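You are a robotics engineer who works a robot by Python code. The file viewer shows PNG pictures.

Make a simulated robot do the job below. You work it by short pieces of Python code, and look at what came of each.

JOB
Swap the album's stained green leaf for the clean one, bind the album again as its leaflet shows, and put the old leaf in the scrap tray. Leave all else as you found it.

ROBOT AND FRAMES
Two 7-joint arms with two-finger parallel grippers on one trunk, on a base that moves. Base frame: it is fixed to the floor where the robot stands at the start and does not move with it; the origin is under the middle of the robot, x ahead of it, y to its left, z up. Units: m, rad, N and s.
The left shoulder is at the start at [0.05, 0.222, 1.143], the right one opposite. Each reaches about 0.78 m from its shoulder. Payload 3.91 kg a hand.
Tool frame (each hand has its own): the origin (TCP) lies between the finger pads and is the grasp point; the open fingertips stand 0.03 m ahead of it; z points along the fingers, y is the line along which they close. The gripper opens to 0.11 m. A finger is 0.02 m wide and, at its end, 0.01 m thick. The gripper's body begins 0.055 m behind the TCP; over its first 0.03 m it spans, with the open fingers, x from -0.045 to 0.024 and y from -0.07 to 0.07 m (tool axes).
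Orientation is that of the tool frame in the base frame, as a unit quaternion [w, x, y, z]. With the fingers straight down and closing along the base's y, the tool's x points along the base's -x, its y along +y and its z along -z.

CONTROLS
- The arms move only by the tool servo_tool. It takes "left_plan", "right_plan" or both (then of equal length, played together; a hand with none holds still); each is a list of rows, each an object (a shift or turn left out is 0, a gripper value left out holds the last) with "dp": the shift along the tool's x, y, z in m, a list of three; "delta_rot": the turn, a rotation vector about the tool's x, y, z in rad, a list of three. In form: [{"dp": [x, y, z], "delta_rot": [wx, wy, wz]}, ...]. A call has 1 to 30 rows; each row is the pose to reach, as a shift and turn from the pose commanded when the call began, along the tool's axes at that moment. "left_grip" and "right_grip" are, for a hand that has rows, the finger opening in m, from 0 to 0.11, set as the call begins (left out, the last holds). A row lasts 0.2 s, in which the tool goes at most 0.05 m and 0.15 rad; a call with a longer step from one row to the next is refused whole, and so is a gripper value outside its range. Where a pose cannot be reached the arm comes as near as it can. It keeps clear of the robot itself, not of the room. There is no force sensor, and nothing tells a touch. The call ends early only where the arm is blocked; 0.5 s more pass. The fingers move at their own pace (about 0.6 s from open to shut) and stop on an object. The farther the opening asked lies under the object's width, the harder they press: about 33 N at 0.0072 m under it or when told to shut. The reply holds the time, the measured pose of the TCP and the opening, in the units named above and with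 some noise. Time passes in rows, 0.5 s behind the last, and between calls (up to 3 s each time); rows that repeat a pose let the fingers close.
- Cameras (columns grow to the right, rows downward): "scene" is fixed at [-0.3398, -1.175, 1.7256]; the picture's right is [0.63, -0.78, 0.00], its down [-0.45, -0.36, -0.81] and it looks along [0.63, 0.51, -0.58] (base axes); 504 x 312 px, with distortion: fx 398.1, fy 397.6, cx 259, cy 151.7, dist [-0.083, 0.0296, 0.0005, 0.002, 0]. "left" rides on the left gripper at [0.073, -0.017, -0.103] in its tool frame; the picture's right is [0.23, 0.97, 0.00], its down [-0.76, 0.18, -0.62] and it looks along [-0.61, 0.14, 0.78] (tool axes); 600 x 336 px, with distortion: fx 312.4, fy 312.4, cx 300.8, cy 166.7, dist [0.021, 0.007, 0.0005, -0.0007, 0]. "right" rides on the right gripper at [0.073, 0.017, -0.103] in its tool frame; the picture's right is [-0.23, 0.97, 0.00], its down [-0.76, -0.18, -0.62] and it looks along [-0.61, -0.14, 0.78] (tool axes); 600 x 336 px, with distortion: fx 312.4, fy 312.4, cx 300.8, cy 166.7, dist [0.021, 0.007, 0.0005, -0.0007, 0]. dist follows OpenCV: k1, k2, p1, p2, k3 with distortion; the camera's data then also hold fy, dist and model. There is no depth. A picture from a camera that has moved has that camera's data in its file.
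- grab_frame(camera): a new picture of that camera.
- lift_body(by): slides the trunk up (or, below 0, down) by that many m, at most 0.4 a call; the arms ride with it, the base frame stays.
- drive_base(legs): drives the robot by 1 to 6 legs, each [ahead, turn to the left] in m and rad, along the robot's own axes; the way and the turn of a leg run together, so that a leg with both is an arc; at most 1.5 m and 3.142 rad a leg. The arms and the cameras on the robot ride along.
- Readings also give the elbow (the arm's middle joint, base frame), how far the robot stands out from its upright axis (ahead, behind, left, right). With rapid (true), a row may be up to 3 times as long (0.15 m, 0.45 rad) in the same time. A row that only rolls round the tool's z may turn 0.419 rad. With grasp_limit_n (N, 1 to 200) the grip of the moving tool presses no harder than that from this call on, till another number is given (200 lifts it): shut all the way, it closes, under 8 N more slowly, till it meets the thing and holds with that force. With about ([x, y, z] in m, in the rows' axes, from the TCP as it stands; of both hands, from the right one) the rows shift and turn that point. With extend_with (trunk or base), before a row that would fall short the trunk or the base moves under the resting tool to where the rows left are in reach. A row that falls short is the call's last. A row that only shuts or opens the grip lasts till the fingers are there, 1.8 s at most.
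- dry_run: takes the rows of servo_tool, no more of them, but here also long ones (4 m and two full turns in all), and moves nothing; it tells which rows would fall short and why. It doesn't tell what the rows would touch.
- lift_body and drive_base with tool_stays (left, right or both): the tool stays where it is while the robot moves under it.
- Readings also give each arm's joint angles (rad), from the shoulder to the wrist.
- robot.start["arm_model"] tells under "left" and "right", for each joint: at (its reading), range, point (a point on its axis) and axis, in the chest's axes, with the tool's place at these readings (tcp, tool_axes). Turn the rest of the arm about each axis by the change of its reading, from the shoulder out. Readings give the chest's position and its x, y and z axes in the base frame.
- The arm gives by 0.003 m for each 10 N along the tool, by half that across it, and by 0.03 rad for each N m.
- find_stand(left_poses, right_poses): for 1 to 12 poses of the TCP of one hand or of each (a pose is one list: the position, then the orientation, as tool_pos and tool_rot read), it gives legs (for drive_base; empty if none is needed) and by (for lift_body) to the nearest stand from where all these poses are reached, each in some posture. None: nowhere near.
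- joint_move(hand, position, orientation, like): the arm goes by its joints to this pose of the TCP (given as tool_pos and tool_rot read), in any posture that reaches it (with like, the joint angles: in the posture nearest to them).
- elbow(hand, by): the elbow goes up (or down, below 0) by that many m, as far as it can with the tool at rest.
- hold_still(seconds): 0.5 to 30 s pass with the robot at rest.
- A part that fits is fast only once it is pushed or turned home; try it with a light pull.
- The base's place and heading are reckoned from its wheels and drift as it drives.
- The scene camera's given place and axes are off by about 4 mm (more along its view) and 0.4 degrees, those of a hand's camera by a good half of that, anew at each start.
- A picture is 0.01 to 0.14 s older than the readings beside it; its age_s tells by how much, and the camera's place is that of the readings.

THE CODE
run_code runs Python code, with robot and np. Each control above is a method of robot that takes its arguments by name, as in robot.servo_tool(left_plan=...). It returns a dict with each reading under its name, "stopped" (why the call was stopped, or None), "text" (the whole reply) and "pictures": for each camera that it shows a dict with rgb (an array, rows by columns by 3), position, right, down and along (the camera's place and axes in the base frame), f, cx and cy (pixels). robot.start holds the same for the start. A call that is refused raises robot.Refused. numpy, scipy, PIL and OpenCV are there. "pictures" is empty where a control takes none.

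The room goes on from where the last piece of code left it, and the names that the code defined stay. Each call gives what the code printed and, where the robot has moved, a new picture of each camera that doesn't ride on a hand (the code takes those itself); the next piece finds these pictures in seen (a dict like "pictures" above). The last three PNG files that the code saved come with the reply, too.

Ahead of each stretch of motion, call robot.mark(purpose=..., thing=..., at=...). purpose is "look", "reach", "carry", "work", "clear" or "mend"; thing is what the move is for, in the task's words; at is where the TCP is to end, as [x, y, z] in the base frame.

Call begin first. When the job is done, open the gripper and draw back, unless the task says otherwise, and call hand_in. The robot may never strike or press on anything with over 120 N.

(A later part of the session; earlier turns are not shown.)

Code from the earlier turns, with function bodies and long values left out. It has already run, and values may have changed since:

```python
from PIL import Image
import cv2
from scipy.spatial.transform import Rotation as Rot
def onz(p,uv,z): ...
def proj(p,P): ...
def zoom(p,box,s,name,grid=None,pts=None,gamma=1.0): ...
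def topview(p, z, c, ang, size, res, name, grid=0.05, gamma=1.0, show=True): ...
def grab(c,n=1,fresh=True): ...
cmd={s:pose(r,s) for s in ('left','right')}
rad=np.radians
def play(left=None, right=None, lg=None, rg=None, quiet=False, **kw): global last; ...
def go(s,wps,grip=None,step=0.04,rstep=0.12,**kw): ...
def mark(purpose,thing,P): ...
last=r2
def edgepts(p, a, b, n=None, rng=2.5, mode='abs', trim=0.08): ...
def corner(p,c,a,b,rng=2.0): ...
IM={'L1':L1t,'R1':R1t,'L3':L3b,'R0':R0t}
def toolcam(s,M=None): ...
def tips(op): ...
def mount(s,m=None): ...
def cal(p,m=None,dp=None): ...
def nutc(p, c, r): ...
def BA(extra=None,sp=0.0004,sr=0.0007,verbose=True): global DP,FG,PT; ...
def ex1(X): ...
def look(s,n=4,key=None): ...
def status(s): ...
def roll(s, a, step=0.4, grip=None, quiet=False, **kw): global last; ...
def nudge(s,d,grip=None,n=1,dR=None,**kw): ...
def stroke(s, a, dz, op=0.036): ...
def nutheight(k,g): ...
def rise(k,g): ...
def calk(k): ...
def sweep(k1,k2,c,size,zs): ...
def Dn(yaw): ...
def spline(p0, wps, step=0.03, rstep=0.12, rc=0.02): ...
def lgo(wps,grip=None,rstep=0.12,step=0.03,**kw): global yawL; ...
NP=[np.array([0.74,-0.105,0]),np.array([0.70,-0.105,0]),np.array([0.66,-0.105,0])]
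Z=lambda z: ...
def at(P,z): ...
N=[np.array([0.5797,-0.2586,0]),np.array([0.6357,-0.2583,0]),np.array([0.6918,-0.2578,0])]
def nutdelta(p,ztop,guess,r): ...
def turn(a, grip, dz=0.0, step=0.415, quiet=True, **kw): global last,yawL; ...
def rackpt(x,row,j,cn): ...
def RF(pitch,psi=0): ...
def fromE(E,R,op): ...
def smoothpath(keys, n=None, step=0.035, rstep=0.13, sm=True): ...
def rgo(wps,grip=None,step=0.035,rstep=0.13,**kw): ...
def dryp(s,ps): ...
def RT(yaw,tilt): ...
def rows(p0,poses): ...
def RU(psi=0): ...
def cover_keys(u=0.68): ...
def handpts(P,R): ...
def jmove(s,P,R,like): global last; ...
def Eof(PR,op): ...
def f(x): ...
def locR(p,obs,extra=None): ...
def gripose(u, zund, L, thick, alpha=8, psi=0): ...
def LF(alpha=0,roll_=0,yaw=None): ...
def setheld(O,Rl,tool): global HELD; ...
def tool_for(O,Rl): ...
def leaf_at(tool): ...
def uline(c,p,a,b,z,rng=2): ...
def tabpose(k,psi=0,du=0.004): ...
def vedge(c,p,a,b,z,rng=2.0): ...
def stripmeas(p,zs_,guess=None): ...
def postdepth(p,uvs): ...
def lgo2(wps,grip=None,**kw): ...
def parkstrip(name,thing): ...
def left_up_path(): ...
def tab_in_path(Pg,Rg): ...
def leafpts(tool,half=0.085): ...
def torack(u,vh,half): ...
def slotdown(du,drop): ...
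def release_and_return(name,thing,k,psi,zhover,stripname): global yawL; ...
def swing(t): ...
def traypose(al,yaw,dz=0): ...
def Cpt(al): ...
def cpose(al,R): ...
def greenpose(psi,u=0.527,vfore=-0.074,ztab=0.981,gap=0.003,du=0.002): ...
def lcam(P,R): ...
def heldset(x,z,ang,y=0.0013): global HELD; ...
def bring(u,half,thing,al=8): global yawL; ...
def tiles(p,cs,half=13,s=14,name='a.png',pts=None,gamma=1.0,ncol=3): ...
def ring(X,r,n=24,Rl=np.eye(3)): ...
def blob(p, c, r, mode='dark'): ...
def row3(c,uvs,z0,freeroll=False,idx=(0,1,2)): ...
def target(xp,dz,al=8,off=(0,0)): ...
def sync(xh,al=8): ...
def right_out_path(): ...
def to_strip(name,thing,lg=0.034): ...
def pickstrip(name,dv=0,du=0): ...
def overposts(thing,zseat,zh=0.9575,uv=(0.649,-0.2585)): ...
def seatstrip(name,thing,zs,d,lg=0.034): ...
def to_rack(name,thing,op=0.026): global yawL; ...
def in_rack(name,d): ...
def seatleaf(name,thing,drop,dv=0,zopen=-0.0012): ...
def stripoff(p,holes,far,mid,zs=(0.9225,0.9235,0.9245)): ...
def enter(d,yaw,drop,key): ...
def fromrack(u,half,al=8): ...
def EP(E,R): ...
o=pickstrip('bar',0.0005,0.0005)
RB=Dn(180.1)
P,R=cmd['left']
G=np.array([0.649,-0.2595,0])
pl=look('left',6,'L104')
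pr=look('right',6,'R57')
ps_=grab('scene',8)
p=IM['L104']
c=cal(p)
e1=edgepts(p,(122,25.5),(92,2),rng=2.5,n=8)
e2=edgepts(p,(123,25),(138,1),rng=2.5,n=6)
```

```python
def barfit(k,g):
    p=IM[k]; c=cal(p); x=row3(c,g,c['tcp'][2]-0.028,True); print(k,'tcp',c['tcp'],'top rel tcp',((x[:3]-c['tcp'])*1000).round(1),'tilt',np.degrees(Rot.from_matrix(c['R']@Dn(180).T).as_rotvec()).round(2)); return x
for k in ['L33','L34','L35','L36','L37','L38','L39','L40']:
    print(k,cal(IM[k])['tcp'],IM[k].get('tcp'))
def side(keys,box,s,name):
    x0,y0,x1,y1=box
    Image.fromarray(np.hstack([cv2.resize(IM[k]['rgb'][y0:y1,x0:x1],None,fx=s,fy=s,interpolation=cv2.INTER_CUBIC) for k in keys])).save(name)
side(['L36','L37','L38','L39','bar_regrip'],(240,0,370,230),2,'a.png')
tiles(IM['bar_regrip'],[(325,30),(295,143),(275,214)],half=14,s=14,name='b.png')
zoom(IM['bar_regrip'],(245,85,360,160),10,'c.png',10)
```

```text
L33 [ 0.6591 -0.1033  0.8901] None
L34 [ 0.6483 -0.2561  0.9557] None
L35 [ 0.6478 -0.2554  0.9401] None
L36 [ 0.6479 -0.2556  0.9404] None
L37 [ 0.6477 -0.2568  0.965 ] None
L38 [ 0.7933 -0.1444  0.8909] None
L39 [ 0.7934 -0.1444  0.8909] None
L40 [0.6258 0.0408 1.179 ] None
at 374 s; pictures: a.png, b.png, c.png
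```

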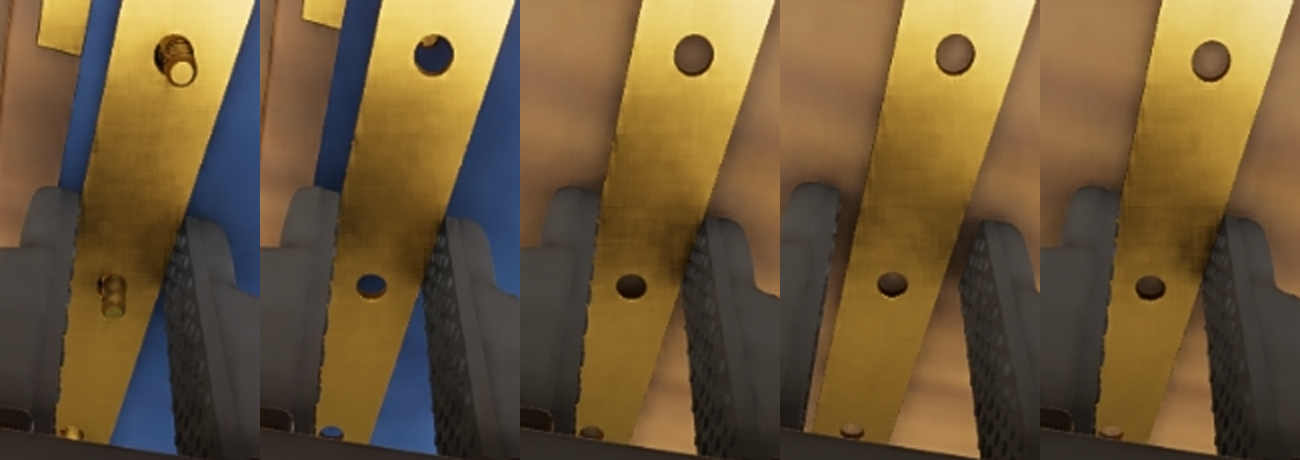

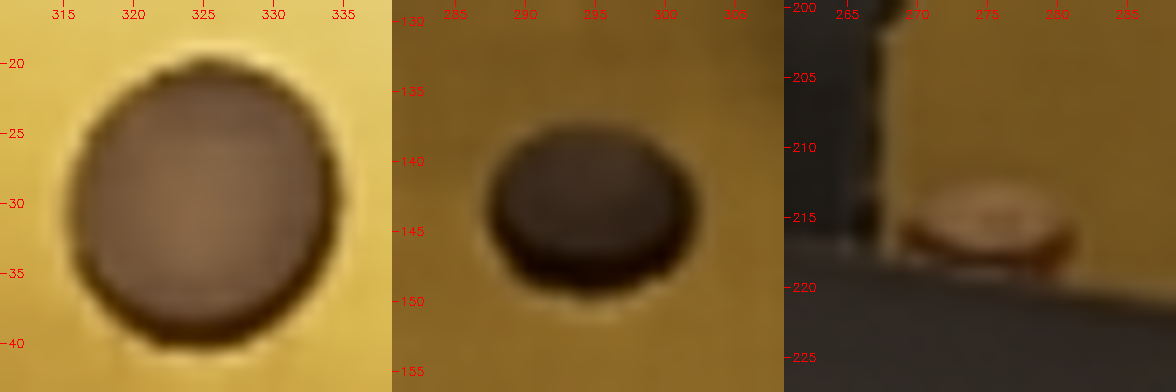

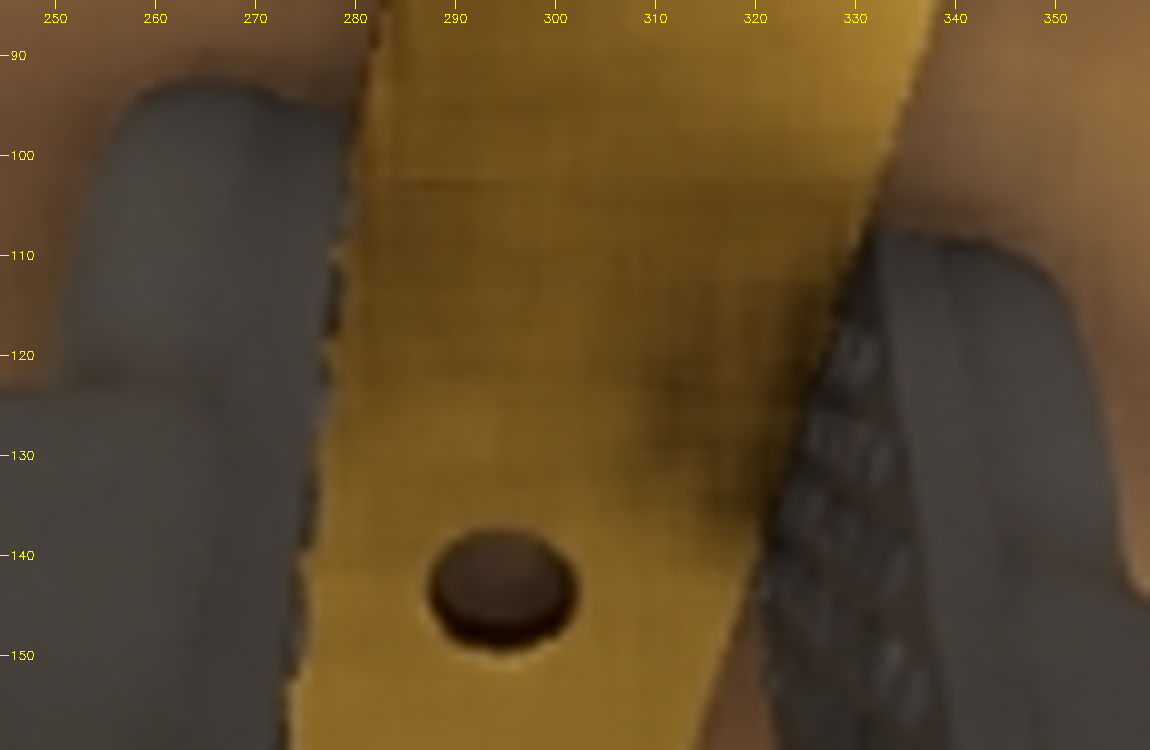

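```python
barfit('bar_regrip',[(325.1,29.9),(294.8,143.4),(275.1,216.3)])
for k in ('L37','L38'):
    p=IM[k]; H=[blob(p,g,r) for g,r in [((326.5,27),9.8),((295.5,142.5),6.8)]]
    print(k,[(h[0].round(1),h[1].round(1)) for h in H])
    c=cal(p); x=row3(c,[h[0] for h in H],c['tcp'][2]-0.028,False,idx=(0,1)); print('   top rel tcp',((x[:3]-c['tcp'])*1000).round(1))
p=IM['bar_regrip']; H=[blob(p,g,r) for g,r in [((325.1,29.9),9.8),((294.8,143.4),6.8)]]
c=cal(p); x=row3(c,[h[0] for h in H],c['tcp'][2]-0.028,False,idx=(0,1)); print('failed grip, top rel tcp',((x[:3]-c['tcp'])*1000).round(1))
ab=rad(-33.4); eb=np.array([np.cos(ab),np.sin(ab),0]); nb=np.array([-np.sin(ab),np.cos(ab),0])
Cb=np.array([0.6479,-0.1509,0])+0.085*eb+0.012*nb; print(Cb)
print(Dn(180)[:,0],Dn(180-33.4)[:,0])
Rb=Dn(180-33.4); Pb=Cb+0.003*eb
dryp('left',smoothpath([cmd['left'],(at(cmd['left'][0]*0.8+Pb*0.2,0.975),Dn(174)),(at(Pb,0.965),Rb),(at(Pb,0.889),Rb)]))
```

```text
row centre [ 0.7809 -0.1468  0.8626] yaw 0.19 roll 0.21 res [ 0.03  0.01 -0.06 -0.02  0.04  0.01  0.  ]
bar_regrip tcp [ 0.7945 -0.1467  0.8914] top rel tcp [-13.6  -0.1 -28.7] tilt [-0.28  0.05  0.25]
L37 [(array([326.5,  27.3]), array([19.6, 21.2])), (array([295.2, 142.9]), array([12.5, 15.3]))]
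  row centre [ 0.6355 -0.2568  0.9376] yaw 0.54 roll -0.0 res [-0.  0.  0. -0. -0.]
   top rel tcp [-12.2  -0.  -27.3]
L38 [(array([326.4,  27.2]), array([19.8, 21.3])), (array([295.3, 142.9]), array([12.6, 15.2]))]
  row centre [ 0.7811 -0.1444  0.8636] yaw 0.05 roll -0.0 res [-0.  0. -0.  0. -0.]
   top rel tcp [-12.1   0.  -27.3]
  row centre [ 0.7807 -0.1468  0.8626] yaw 0.17 roll -0.0 res [-0.  0. -0.  0. -0.]
failed grip, top rel tcp [-13.7  -0.1 -28.8]
[ 0.7255 -0.1877  0.    ]
[ 1. -0.  0.] [ 0.8348 -0.5505  0.    ]
8 every row is in reach
at 374 s; pictures: scene
```

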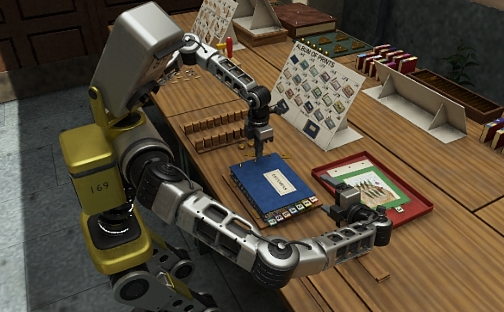

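```python
Pb=Cb+0.001*eb+[0,-0.001,0]; P=cmd['left'][0]
mark('mend','brass bar',at(Pb,0.8885))
lgo2([(at(P*0.85+Pb*0.15,0.972),Dn(176),0.02),(at(Pb,0.962),Rb),(at(Pb,0.908),Rb,0.016)],grip=0.03); yawL=180-33.4
pl=look('left',6,'L105'); status('left')
zoom(pl,(0,0,600,336),2,'a.png',40); zoom(pl,(220,0,440,220),4,'b.png',10)
```

```text
left t 376.2 P [ 0.7254 -0.1906  0.9073] err mm [-0.9 -1.4 -0.7] rot err deg [0.02 0.23 0.09] open 0.0299 q [ 1.75  0.28 -2.04  1.28 -1.27  1.23  0.27] stopped None
left true [ 0.7247 -0.1895  0.9071] true-cmd mm [-1.6 -0.2 -0.9] deg [ 0.13  0.24 -0.03] true-reading [-0.7  1.1 -0.2]
at 376 s; pictures: scene, a.png, b.png
```

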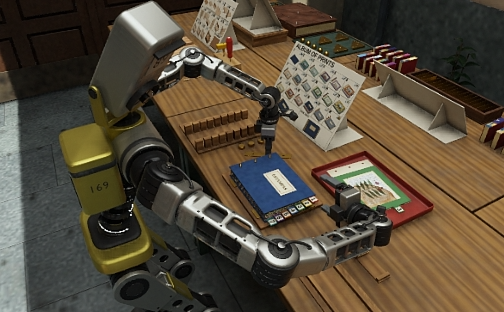

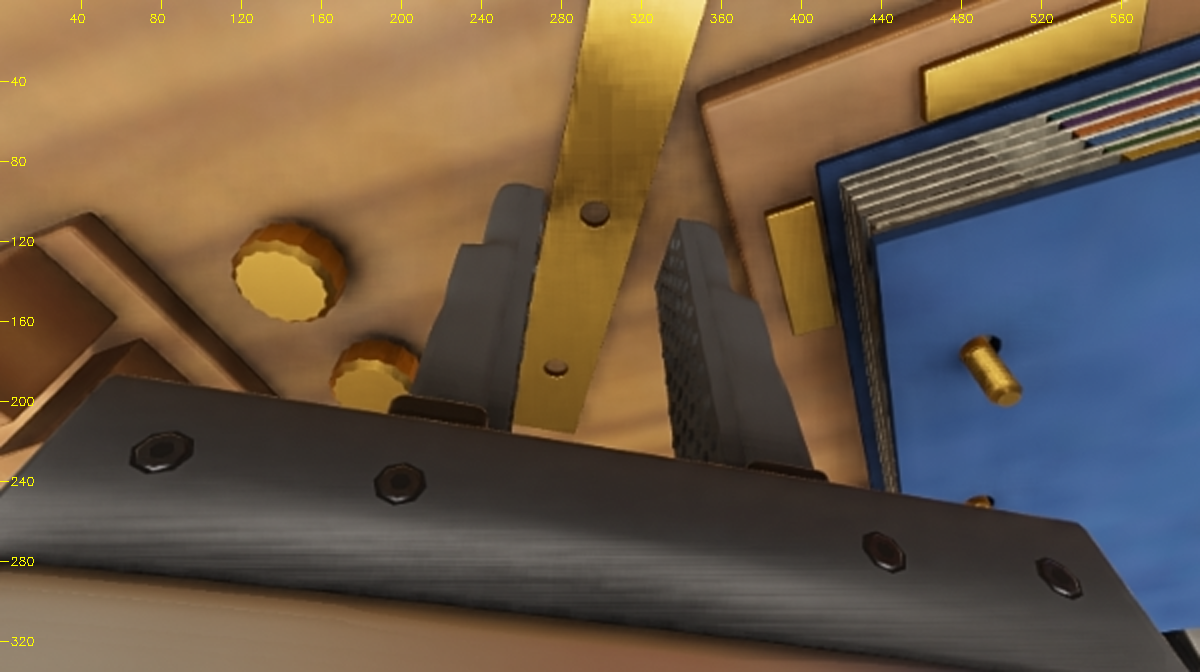

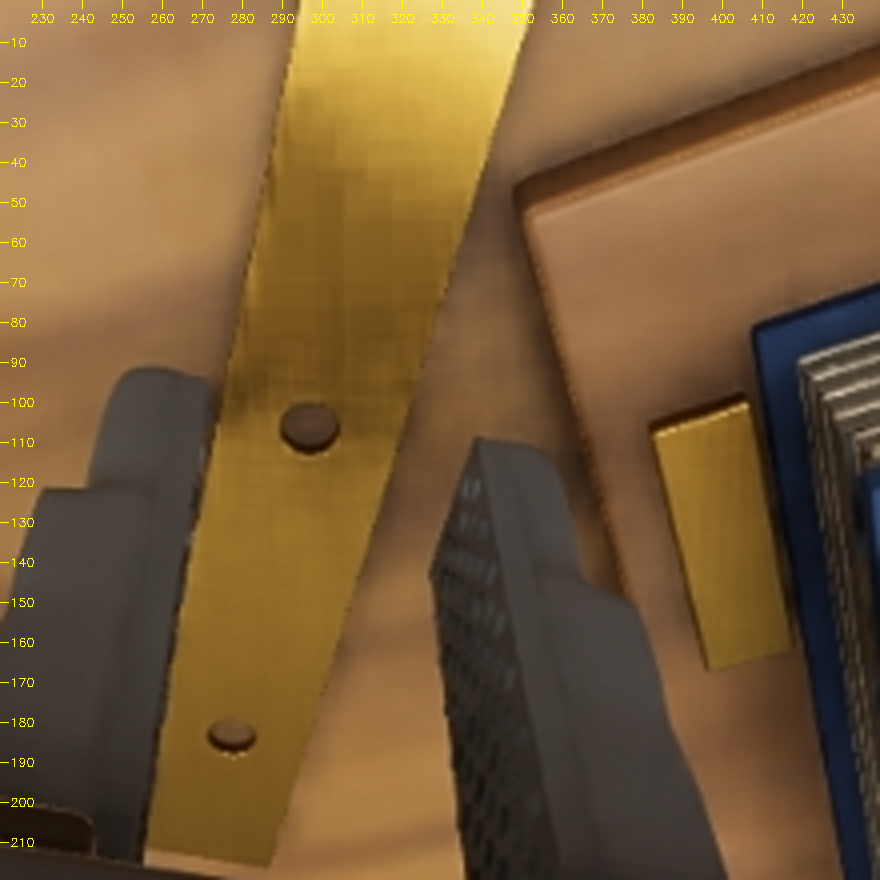

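```python
p=IM['L105']; c=cal(p); tip=c['tcp']+c['R'][:,2]*0.03
Hh=[onz(c,q,0.8636) for q in [(297,106.5),(277.5,183.3)]]; print('holes',Hh,'spacing',np.linalg.norm(Hh[0]-Hh[1]))
for a,b in [((293.5,3),(275.5,98)),((351.5,3),(288,211))]:
    X=np.array([onz(c,q,0.8636) for q in edgepts(p,a,b,rng=3)]); s=(X-tip)@eb; n=(X-tip)@nb; k=np.polyfit(s,n,1); print('edge n at tip mm',k[1]*1000,'angle rel',np.degrees(k[0]))
print('mid hole rel tip s,n mm',(Hh[0]-tip)@eb*1000,(Hh[0]-tip)@nb*1000)
print('board edge',[onz(c,q,0.872) for q in [(351,54),(366,108),(377,148)]])
print('hand yaw',np.degrees(np.arctan2(c['R'][1,0],c['R'][0,0])),'tip',tip)
```

```text
holes [array([ 0.7251, -0.1874,  0.8636]), array([ 0.6794, -0.157 ,  0.8636])] spacing 0.05493627297479932
edge n at tip mm 13.668764447762394 angle rel -0.05489883058677481
edge n at tip mm -9.850196602957952 angle rel -0.07525724070900516
mid hole rel tip s,n mm -0.6704048217976766 1.973318429789473
board edge [array([ 0.7449, -0.2202,  0.872 ]), array([ 0.7168, -0.2204,  0.872 ]), array([ 0.6911, -0.2206,  0.872 ])]
hand yaw -33.433480119679 tip [ 0.7246 -0.1894  0.8771]
at 376 s; pictures: none, as the robot has not moved
```

```python
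P,R=cmd['left']; P2=P+nb*0.0019+eb*0.003
go('left',[(at(P2,0.897),R,0.006),(at(P2,0.8878),R,0.004)])
pl=look('left',6,'L106'); status('left')
def bardepth(p,g=((299,124),(279,203))):
    c=cal(p); tip=c['tcp']+c['R'][:,2]*0.03; ex,ey=c['R'][:,0],-c['R'][:,1]
    z=c['tcp'][2]-0.0275; ns=[]
    for off in (0.012,-0.012):
        a,b=proj(c,[at(tip+ex*0.05+ey*off,z),at(tip+ex*0.016+ey*off,z)])
        X=np.array([onz(c,q,z) for q in edgepts(p,a,b,rng=5)]); ns.append(np.median((X-tip)@ey))
    w=ns[0]-ns[1]; print('centre mm',round(500*(ns[0]+ns[1]),2),'width at 27.5 mm depth',round(w*1000,2)); return w
for k in ('L37','L38','bar_regrip','L106'): print(k,end=' '); bardepth(IM[k])
zoom(pl,(220,0,440,220),4,'b.png',10)
```

```text
left t 377.4 P [ 0.7292 -0.1905  0.8903] err mm [-0.6 -1.2  2.5] rot err deg [0.02 0.23 0.09] open 0.0299 q [ 1.71  0.27 -2.05  1.24 -1.28  1.2   0.26] stopped None
left true [ 0.7302 -0.1884  0.8901] true-cmd mm [0.4 0.9 2.3] deg [ 0.09  0.1  -0.09] true-reading [ 1.   2.1 -0.2]
L37 centre mm -0.07 width at 27.5 mm depth 24.08
L38 centre mm -0.08 width at 27.5 mm depth 23.93
bar_regrip centre mm 0.12 width at 27.5 mm depth 23.62
L106 centre mm -0.77 width at 27.5 mm depth 23.98
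at 377 s; pictures: scene, b.png
```

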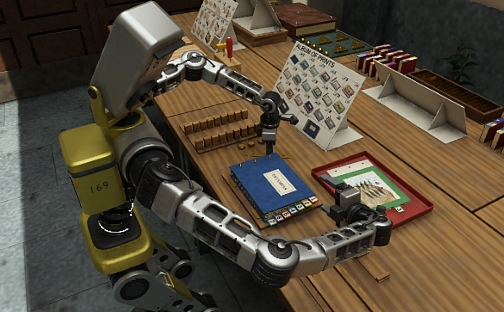

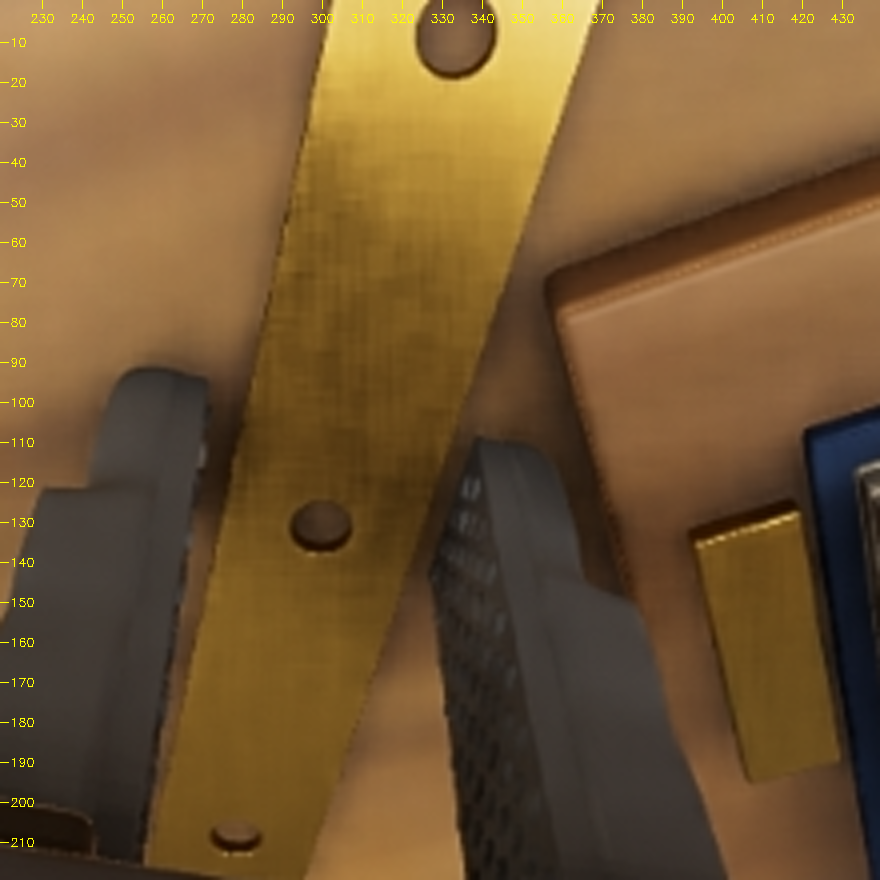

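```python
r=play(left=[cmd['left']],lg=0.0)
pa=look('left',6,'L107'); status('left'); bardepth(pa)
assert 0.0215<r['left_opening']<0.025
P,R=cmd['left']
go('left',[(at(P,0.902),R)],step=0.005)
pb=look('left',6,'L108'); status('left'); bardepth(pb)
tiles(pa,[(332,10),(299,131),(278,208)],half=14,s=13,name='a.png'); tiles(pb,[(332,10),(299,131),(278,208)],half=14,s=13,name='b.png')
zoom(pb,(220,0,440,220),4,'c.png',10)
```

```text
left t 378.0 P [ 0.7293 -0.1908  0.8903] err mm [-0.5 -1.5  2.5] rot err deg [-0.1   0.12 -0.06] open 0.0232 q [ 1.71  0.27 -2.05  1.24 -1.28  1.2   0.26] stopped None
left true [ 0.7304 -0.1887  0.8901] true-cmd mm [0.5 0.6 2.3] deg [ 0.05  0.03 -0.11] true-reading [ 1.   2.1 -0.2]
centre mm -0.09 width at 27.5 mm depth 23.93
left t 379.0 P [ 0.7298 -0.1897  0.9031] err mm [-0.  -0.4  1.1] rot err deg [-0.1   0.12  0.09] open 0.0232 q [ 1.73  0.28 -2.04  1.25 -1.27  1.23  0.26] stopped None
left true [ 0.7304 -0.1879  0.9038] true-cmd mm [0.5 1.4 1.8] deg [ 0.07  0.11 -0.04] true-reading [0.5 1.8 0.7]
centre mm -0.09 width at 27.5 mm depth 23.97
at 379 s; pictures: scene, a.png, b.png, c.png
```

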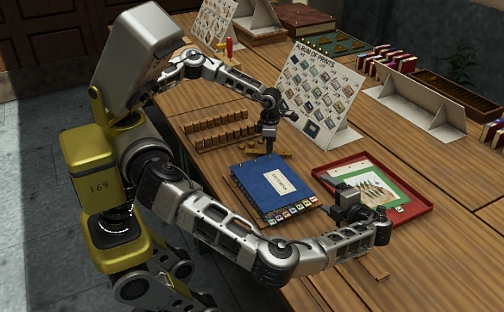

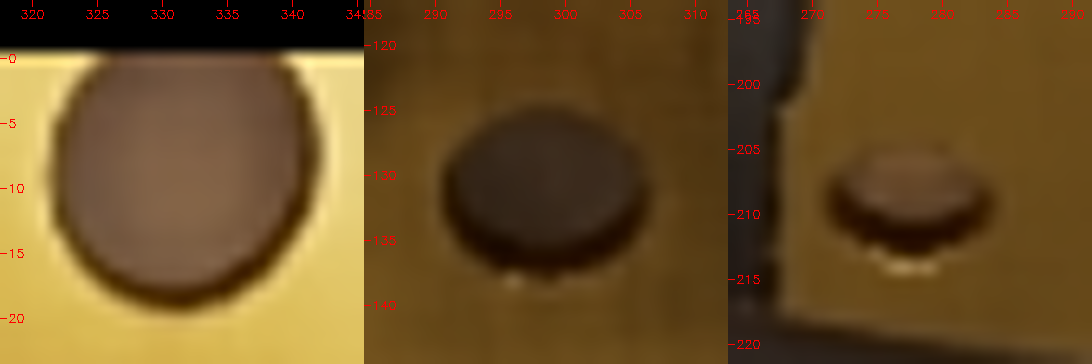

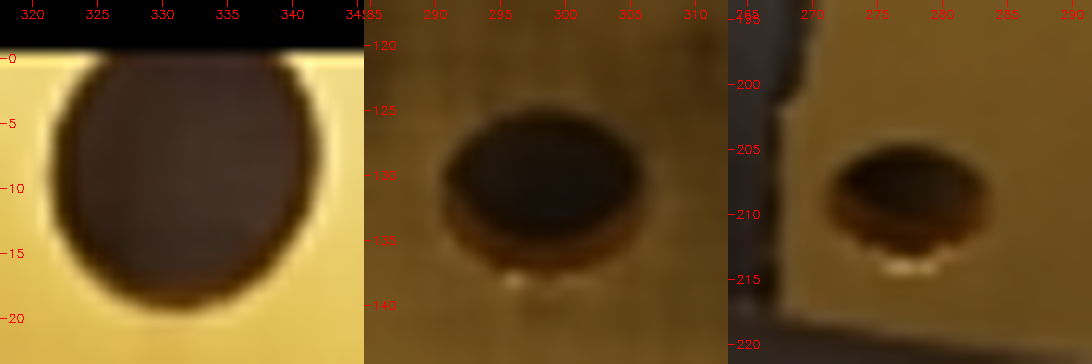

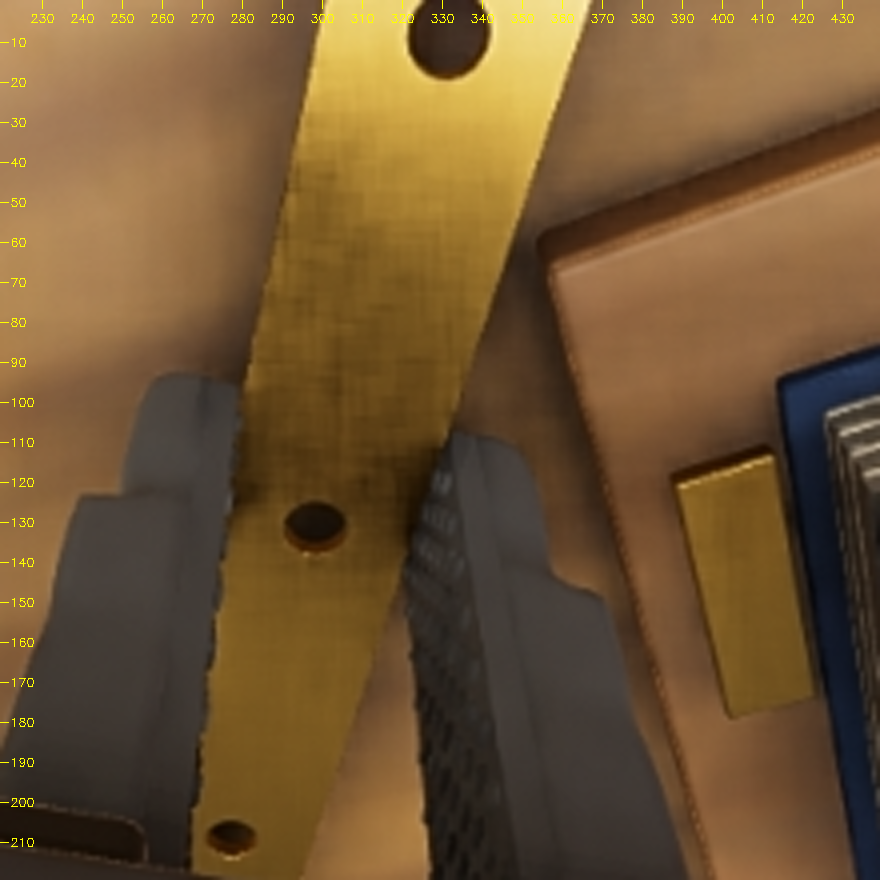

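```python
c=cal(IM['L108']); HB=[(331.7,8.3),(298.5,131.0),(277.5,209.0)]
s_=np.array([0.056,0,-0.056]); z=c['tcp'][2]-0.0275
X=[onz(c,q,z) for q in HB]; sm=(X[1]-c['tcp'])@c['R'][:,0]; print('mid hole along tool x mm',sm*1000,'spacings',np.linalg.norm(X[0]-X[1]),np.linalg.norm(X[1]-X[2]))
assert -0.009<sm<0
RB=Dn(180.1); P,R=cmd['left']; G=np.array([0.6362-sm,-0.259,0])
mark('carry','brass bar',at(G,0.9392))
lgo2([(at(P,0.955),R,0.018),(at(P*0.55+G*0.45,0.970),Dn(166),0.022),(at(G,0.967),RB,0.018),(at(G,0.9575),RB,0.005)]); yawL=180.1
pl=look('left',6,'L109'); status('left'); bardepth(pl)
tiles(pl,[(332,10),(299,131),(278,208)],half=14,s=14)
zoom(pl,(100,0,500,230),3,'c.png',20)
```

```text
mid hole along tool x mm -5.166054879755445 spacings 0.05585123061555774 0.05628161411413903
left t 381.8 P [ 0.6408 -0.2596  0.9579] err mm [-0.6 -0.6  0.4] rot err deg [-0.02  0.11 -0.17] open 0.0232 q [ 1.95  0.22 -2.05  1.62 -1.19  1.19  1.19] stopped None
left true [ 0.6414 -0.2586  0.9583] true-cmd mm [0.  0.4 0.8] deg [-0.14  0.05 -0.08] true-reading [0.6 1.  0.4]
centre mm -0.08 width at 27.5 mm depth 24.11
at 382 s; pictures: scene, a.png, c.png
```

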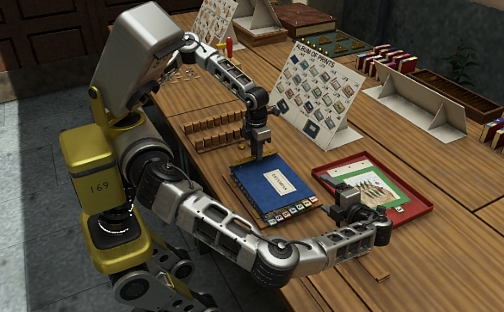

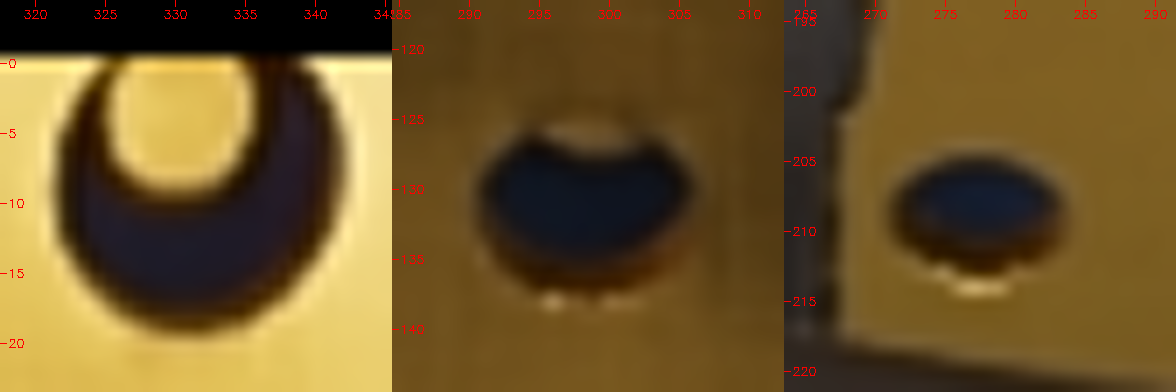

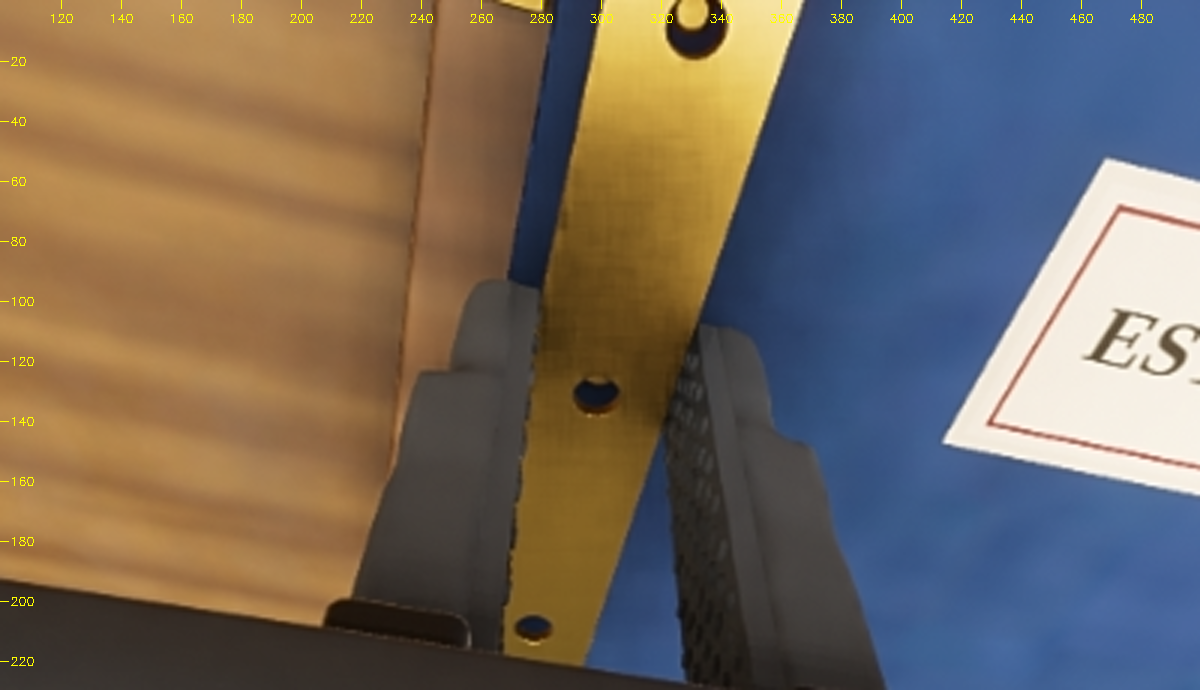

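```python
stripoff(pl,HB,(330.4,3.5),(299.1,124.0))
```

```text
row centre [ 0.6359 -0.2587  0.9303] yaw -0.16 roll -0.42 res [-0.03 -0.01  0.07  0.02 -0.04 -0.01  0.  ]
strip top rel tcp [ -5.5303  -0.1178 -28.0583]
0.9225 [ 0.18 -0.02 -7.75] [-0.6  -0.39 -7.75]
0.9235 [ 0.35  0.11 -6.75] [-0.01 -0.26 -6.75]
0.9245 [ 0.53  0.24 -5.75] [ 0.57 -0.13 -5.75]
at 382 s; pictures: none, as the robot has not moved
```

```python
pl=enter((0.0003,-0.0001),0.3,0.009,'L110')
tiles(pl,[(332,10),(299,131),(278,208)],half=14,s=14); bardepth(pl)
```

```text
left t 382.7 P [ 0.6422 -0.2595  0.9497] err mm [ 0.6 -0.4  1.2] rot err deg [0.07 0.25 0.11] open 0.0232 q [ 1.94  0.21 -2.06  1.61 -1.2   1.18  1.2 ] stopped None
left true [ 0.6412 -0.2585  0.9493] true-cmd mm [-0.5  0.6  0.8] deg [0.1  0.16 0.12] true-reading [-1.   0.9 -0.4]
centre mm -0.07 width at 27.5 mm depth 24.08
at 383 s; pictures: scene, a.png
```

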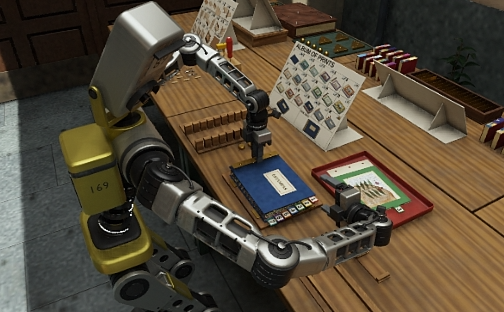

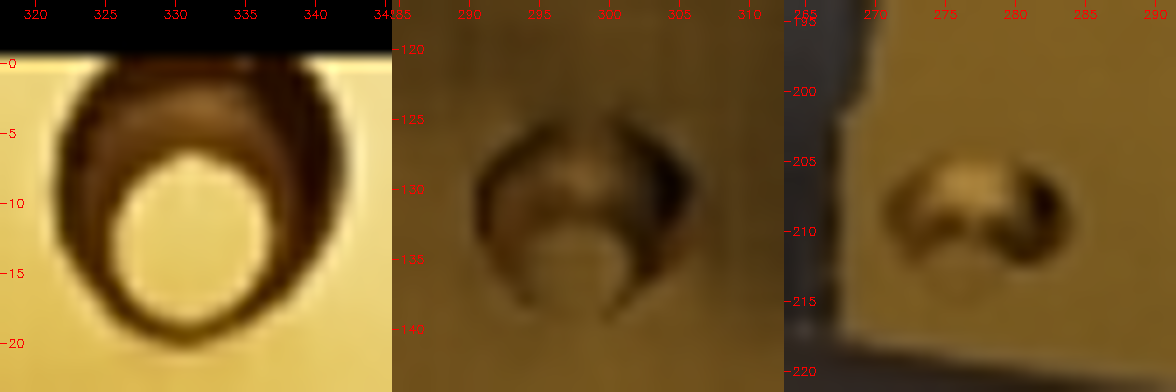

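```python
seatstrip('bar','brass bar',0.9393,(-0.0002,0.0002),lg=0.036)
side(['L35','bar_seat','bar_on'],(240,0,380,230),3,'c.png')
for k in ['L%d'%i for i in range(5,34)]:
    if k in IM:
        c=cal(IM[k]); print(k,c['tcp'].round(4),'yaw',np.degrees(np.arctan2(c['R'][1,0],c['R'][0,0])).round(0)+180)
print(N,NP)
```

```text
left t 383.5 P [ 0.6406 -0.2599  0.9429] err mm [-0.9 -1.   3.6] rot err deg [-0.14  0.09  0.11] open 0.0232 q [ 1.92  0.21 -2.07  1.61 -1.21  1.16  1.2 ] stopped None
left true [ 0.6423 -0.2577  0.9409] true-cmd mm [0.8 1.2 1.6] deg [-0.08  0.09  0.08] true-reading [ 1.7  2.2 -2. ]
L5 [ 0.5797 -0.257   0.9449] yaw 300.0
L6 [ 0.5815 -0.2582  0.9448] yaw 106.0
L7 [ 0.5802 -0.2572  0.9466] yaw 261.0
L8 [ 0.5799 -0.258   0.9489] yaw 261.0
L9 [ 0.5783 -0.258   0.9458] yaw 261.0
L10 [ 0.5805 -0.2586  0.9468] yaw 300.0
L11 [ 0.5795 -0.258   0.9467] yaw 261.0
L12 [ 0.5797 -0.2563  0.9481] yaw 261.0
L13 [ 0.5794 -0.2571  0.9491] yaw 261.0
L14 [ 0.5801 -0.2571  0.9502] yaw 261.0
L15 [ 0.5789 -0.2585  0.9502] yaw 261.0
L16 [ 0.579  -0.2585  0.9501] yaw 261.0
L17 [ 0.5789 -0.2582  0.9487] yaw 261.0
L18 [ 0.5801 -0.2553  0.9533] yaw 261.0
L19 [ 0.7388 -0.104   0.8967] yaw 180.0
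L20 [ 0.7394 -0.1044  0.8907] yaw 180.0
L21 [ 0.7397 -0.1044  0.8907] yaw 180.0
L22 [ 0.6374 -0.258   0.9687] yaw 310.0
L23 [ 0.6358 -0.2566  0.9439] yaw 310.0
L24 [ 0.6334 -0.2571  0.9514] yaw 271.0
L25 [ 0.6348 -0.2569  0.9529] yaw 271.0
L26 [ 0.6986 -0.1046  0.8922] yaw 180.0
L27 [ 0.6987 -0.1046  0.8919] yaw 180.0
L28 [ 0.6929 -0.2571  0.968 ] yaw 318.0
L29 [ 0.6902 -0.2575  0.9452] yaw 318.0
L30 [ 0.6889 -0.2558  0.9503] yaw 279.0
L31 [ 0.6893 -0.2564  0.9551] yaw 279.0
L32 [ 0.6592 -0.1032  0.8901] yaw 180.0
L33 [ 0.6591 -0.1033  0.8901] yaw 180.0
[array([ 0.5797, -0.2586,  0.    ]), array([ 0.6357, -0.2583,  0.    ]), array([ 0.6918, -0.2578,  0.    ])] [array([ 0.74 , -0.105,  0.   ]), array([ 0.7  , -0.105,  0.   ]), array([ 0.66 , -0.105,  0.   ])]
at 384 s; pictures: scene, a.png, b.png, c.png
```

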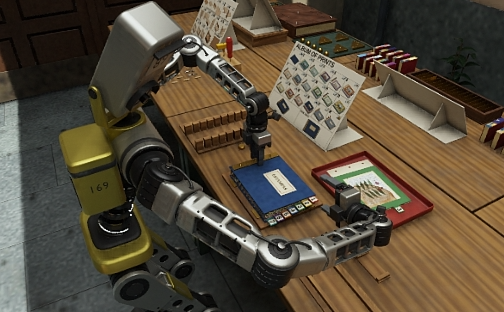

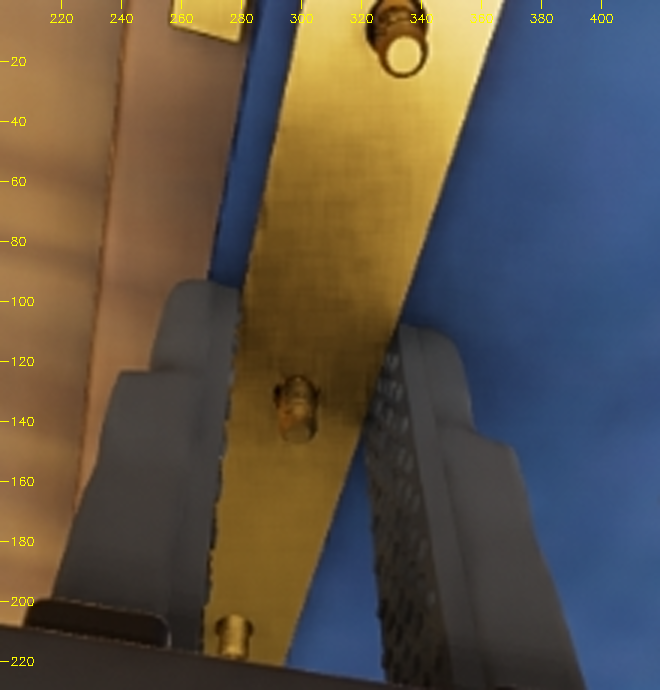

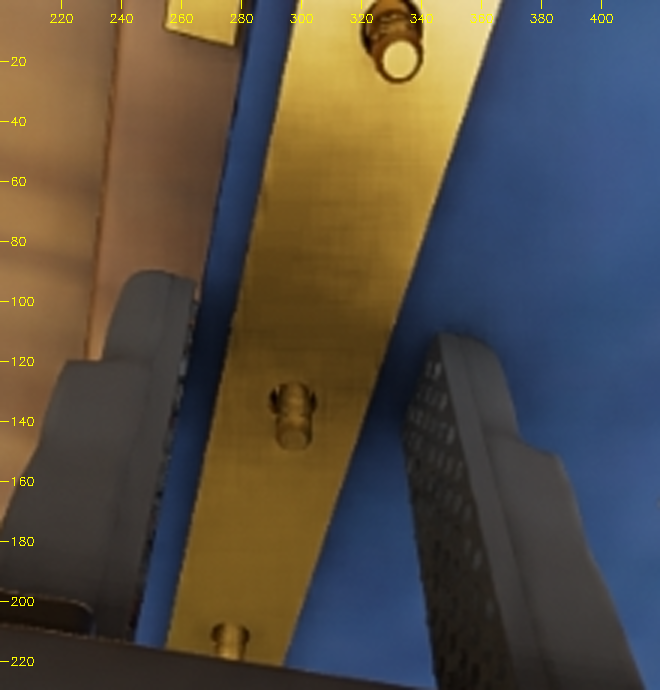

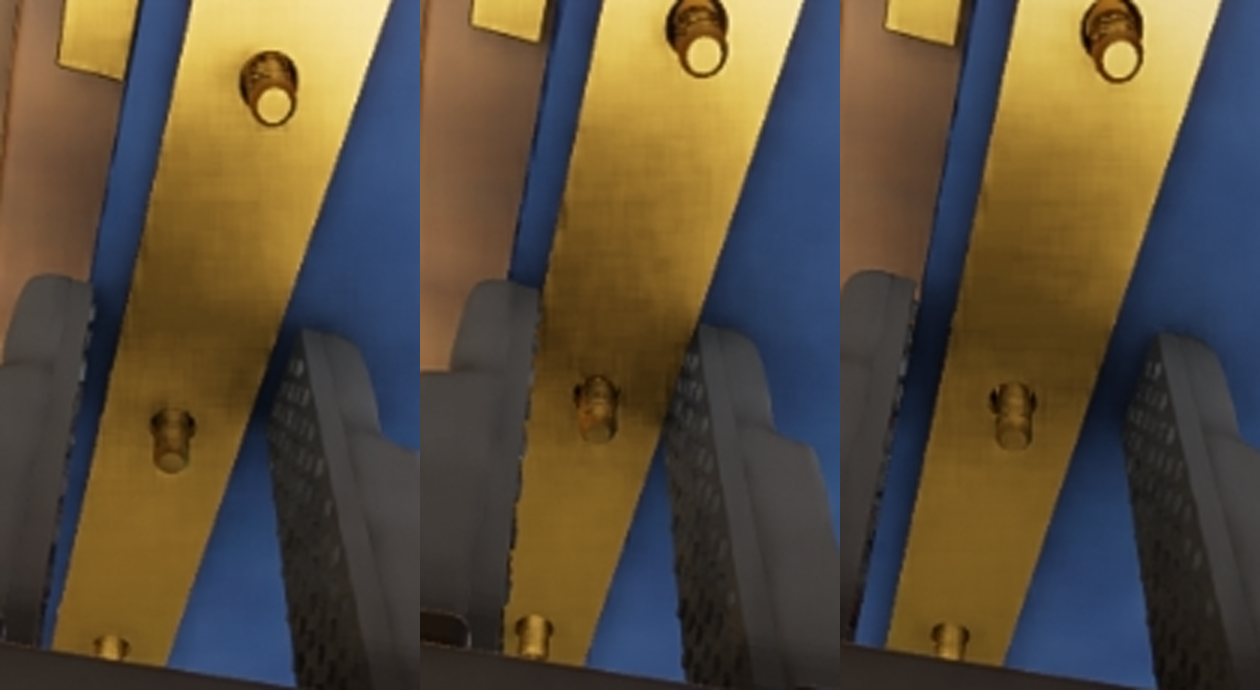

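```python
zoom(IM['L3'],(0,0,600,336),2,'a.png',None)
Image.fromarray(np.vstack([np.hstack([IM[k]['rgb'] for k in ks]) for ks in (('L23','L24'),('L25','L26'),('L30','L17'))])).save('b.png')
zoom(IM['R31'],(190,0,350,110),6,'c.png',None)
print(yawL,last['left_joint angles'])
```

```text
180.1 [1.92, 0.211, -2.066, 1.611, -1.213, 1.159, 1.199]
at 384 s; pictures: a.png, b.png, c.png
```

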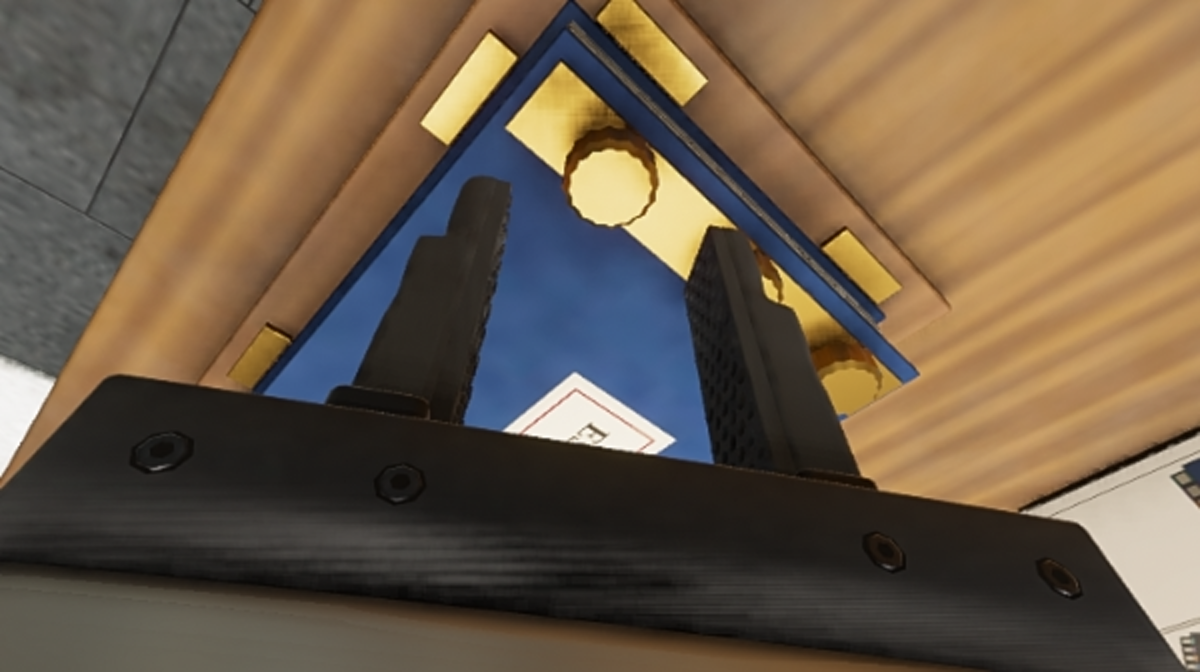

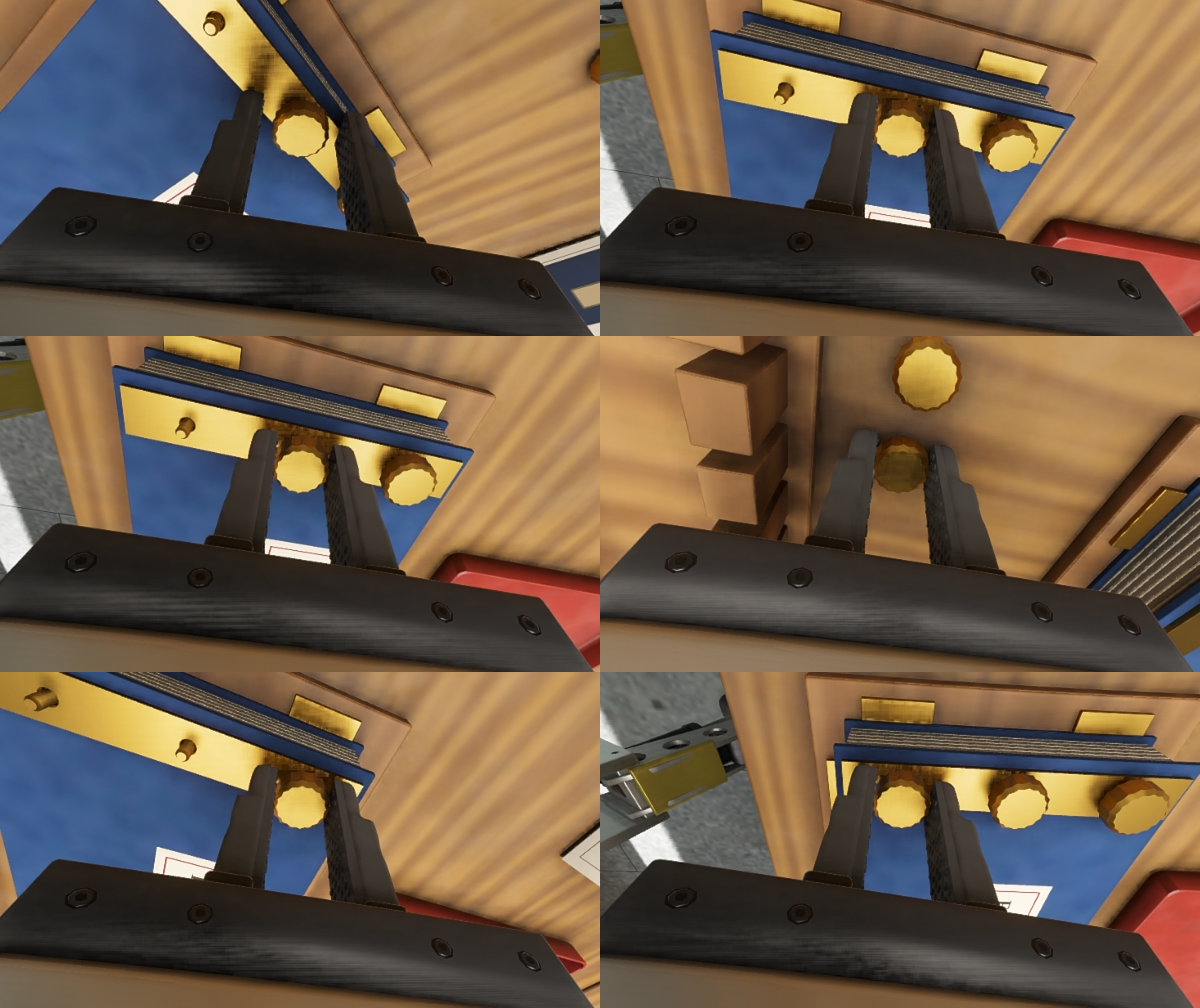

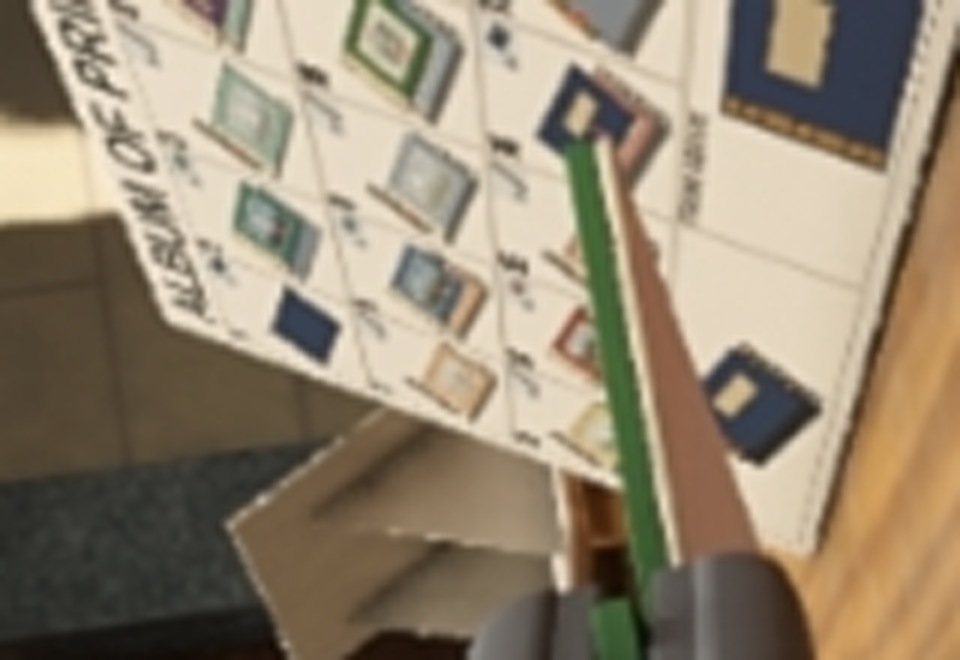

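```python
NPc={0:np.array([0.7394,-0.1055,0]),1:np.array([0.6990,-0.1055,0]),2:np.array([0.6594,-0.1048,0])}
P,R=cmd['left']; Q=NPc[1]
mark('reach','middle knurled nut',at(Q,0.892))
lgo2([(at(P,0.968),R,0.016),(at(P*0.25+Q*0.75,0.968),Dn(180)),(at(Q,0.945),Dn(180),0.025),(at(Q,0.913),Dn(180),0.016)],grip=0.036); yawL=180
pl=look('left',6,'L111'); status('left')
c=cal(pl); g=proj(c,[at((0.6986,-0.1046),0.877)])[0]; print(g)
d=nutdelta(pl,0.877,g,22)
zoom(pl,(200,0,420,220),4,'a.png',10,pts=nutc(pl,g,22)[2])
```

```text
left t 386.6 P [ 0.7    -0.1055  0.9135] err mm [1.  0.  0.5] rot err deg [0.09 0.14 0.27] open 0.0362 q [ 1.86  0.53 -2.15  1.51 -1.27  1.17  0.8 ] stopped None
left true [ 0.6991 -0.1034  0.9124] true-cmd mm [ 0.1  2.1 -0.6] deg [0.   0.16 0.23] true-reading [-0.9  2.1 -1.1]
[303.1992 115.0837]
nut px [300.5 112.3] [41.5 43.8] X [ 0.6998 -0.1029  0.877 ] delta mm [  0.7   0.5 -35.4]
at 387 s; pictures: scene, a.png
```

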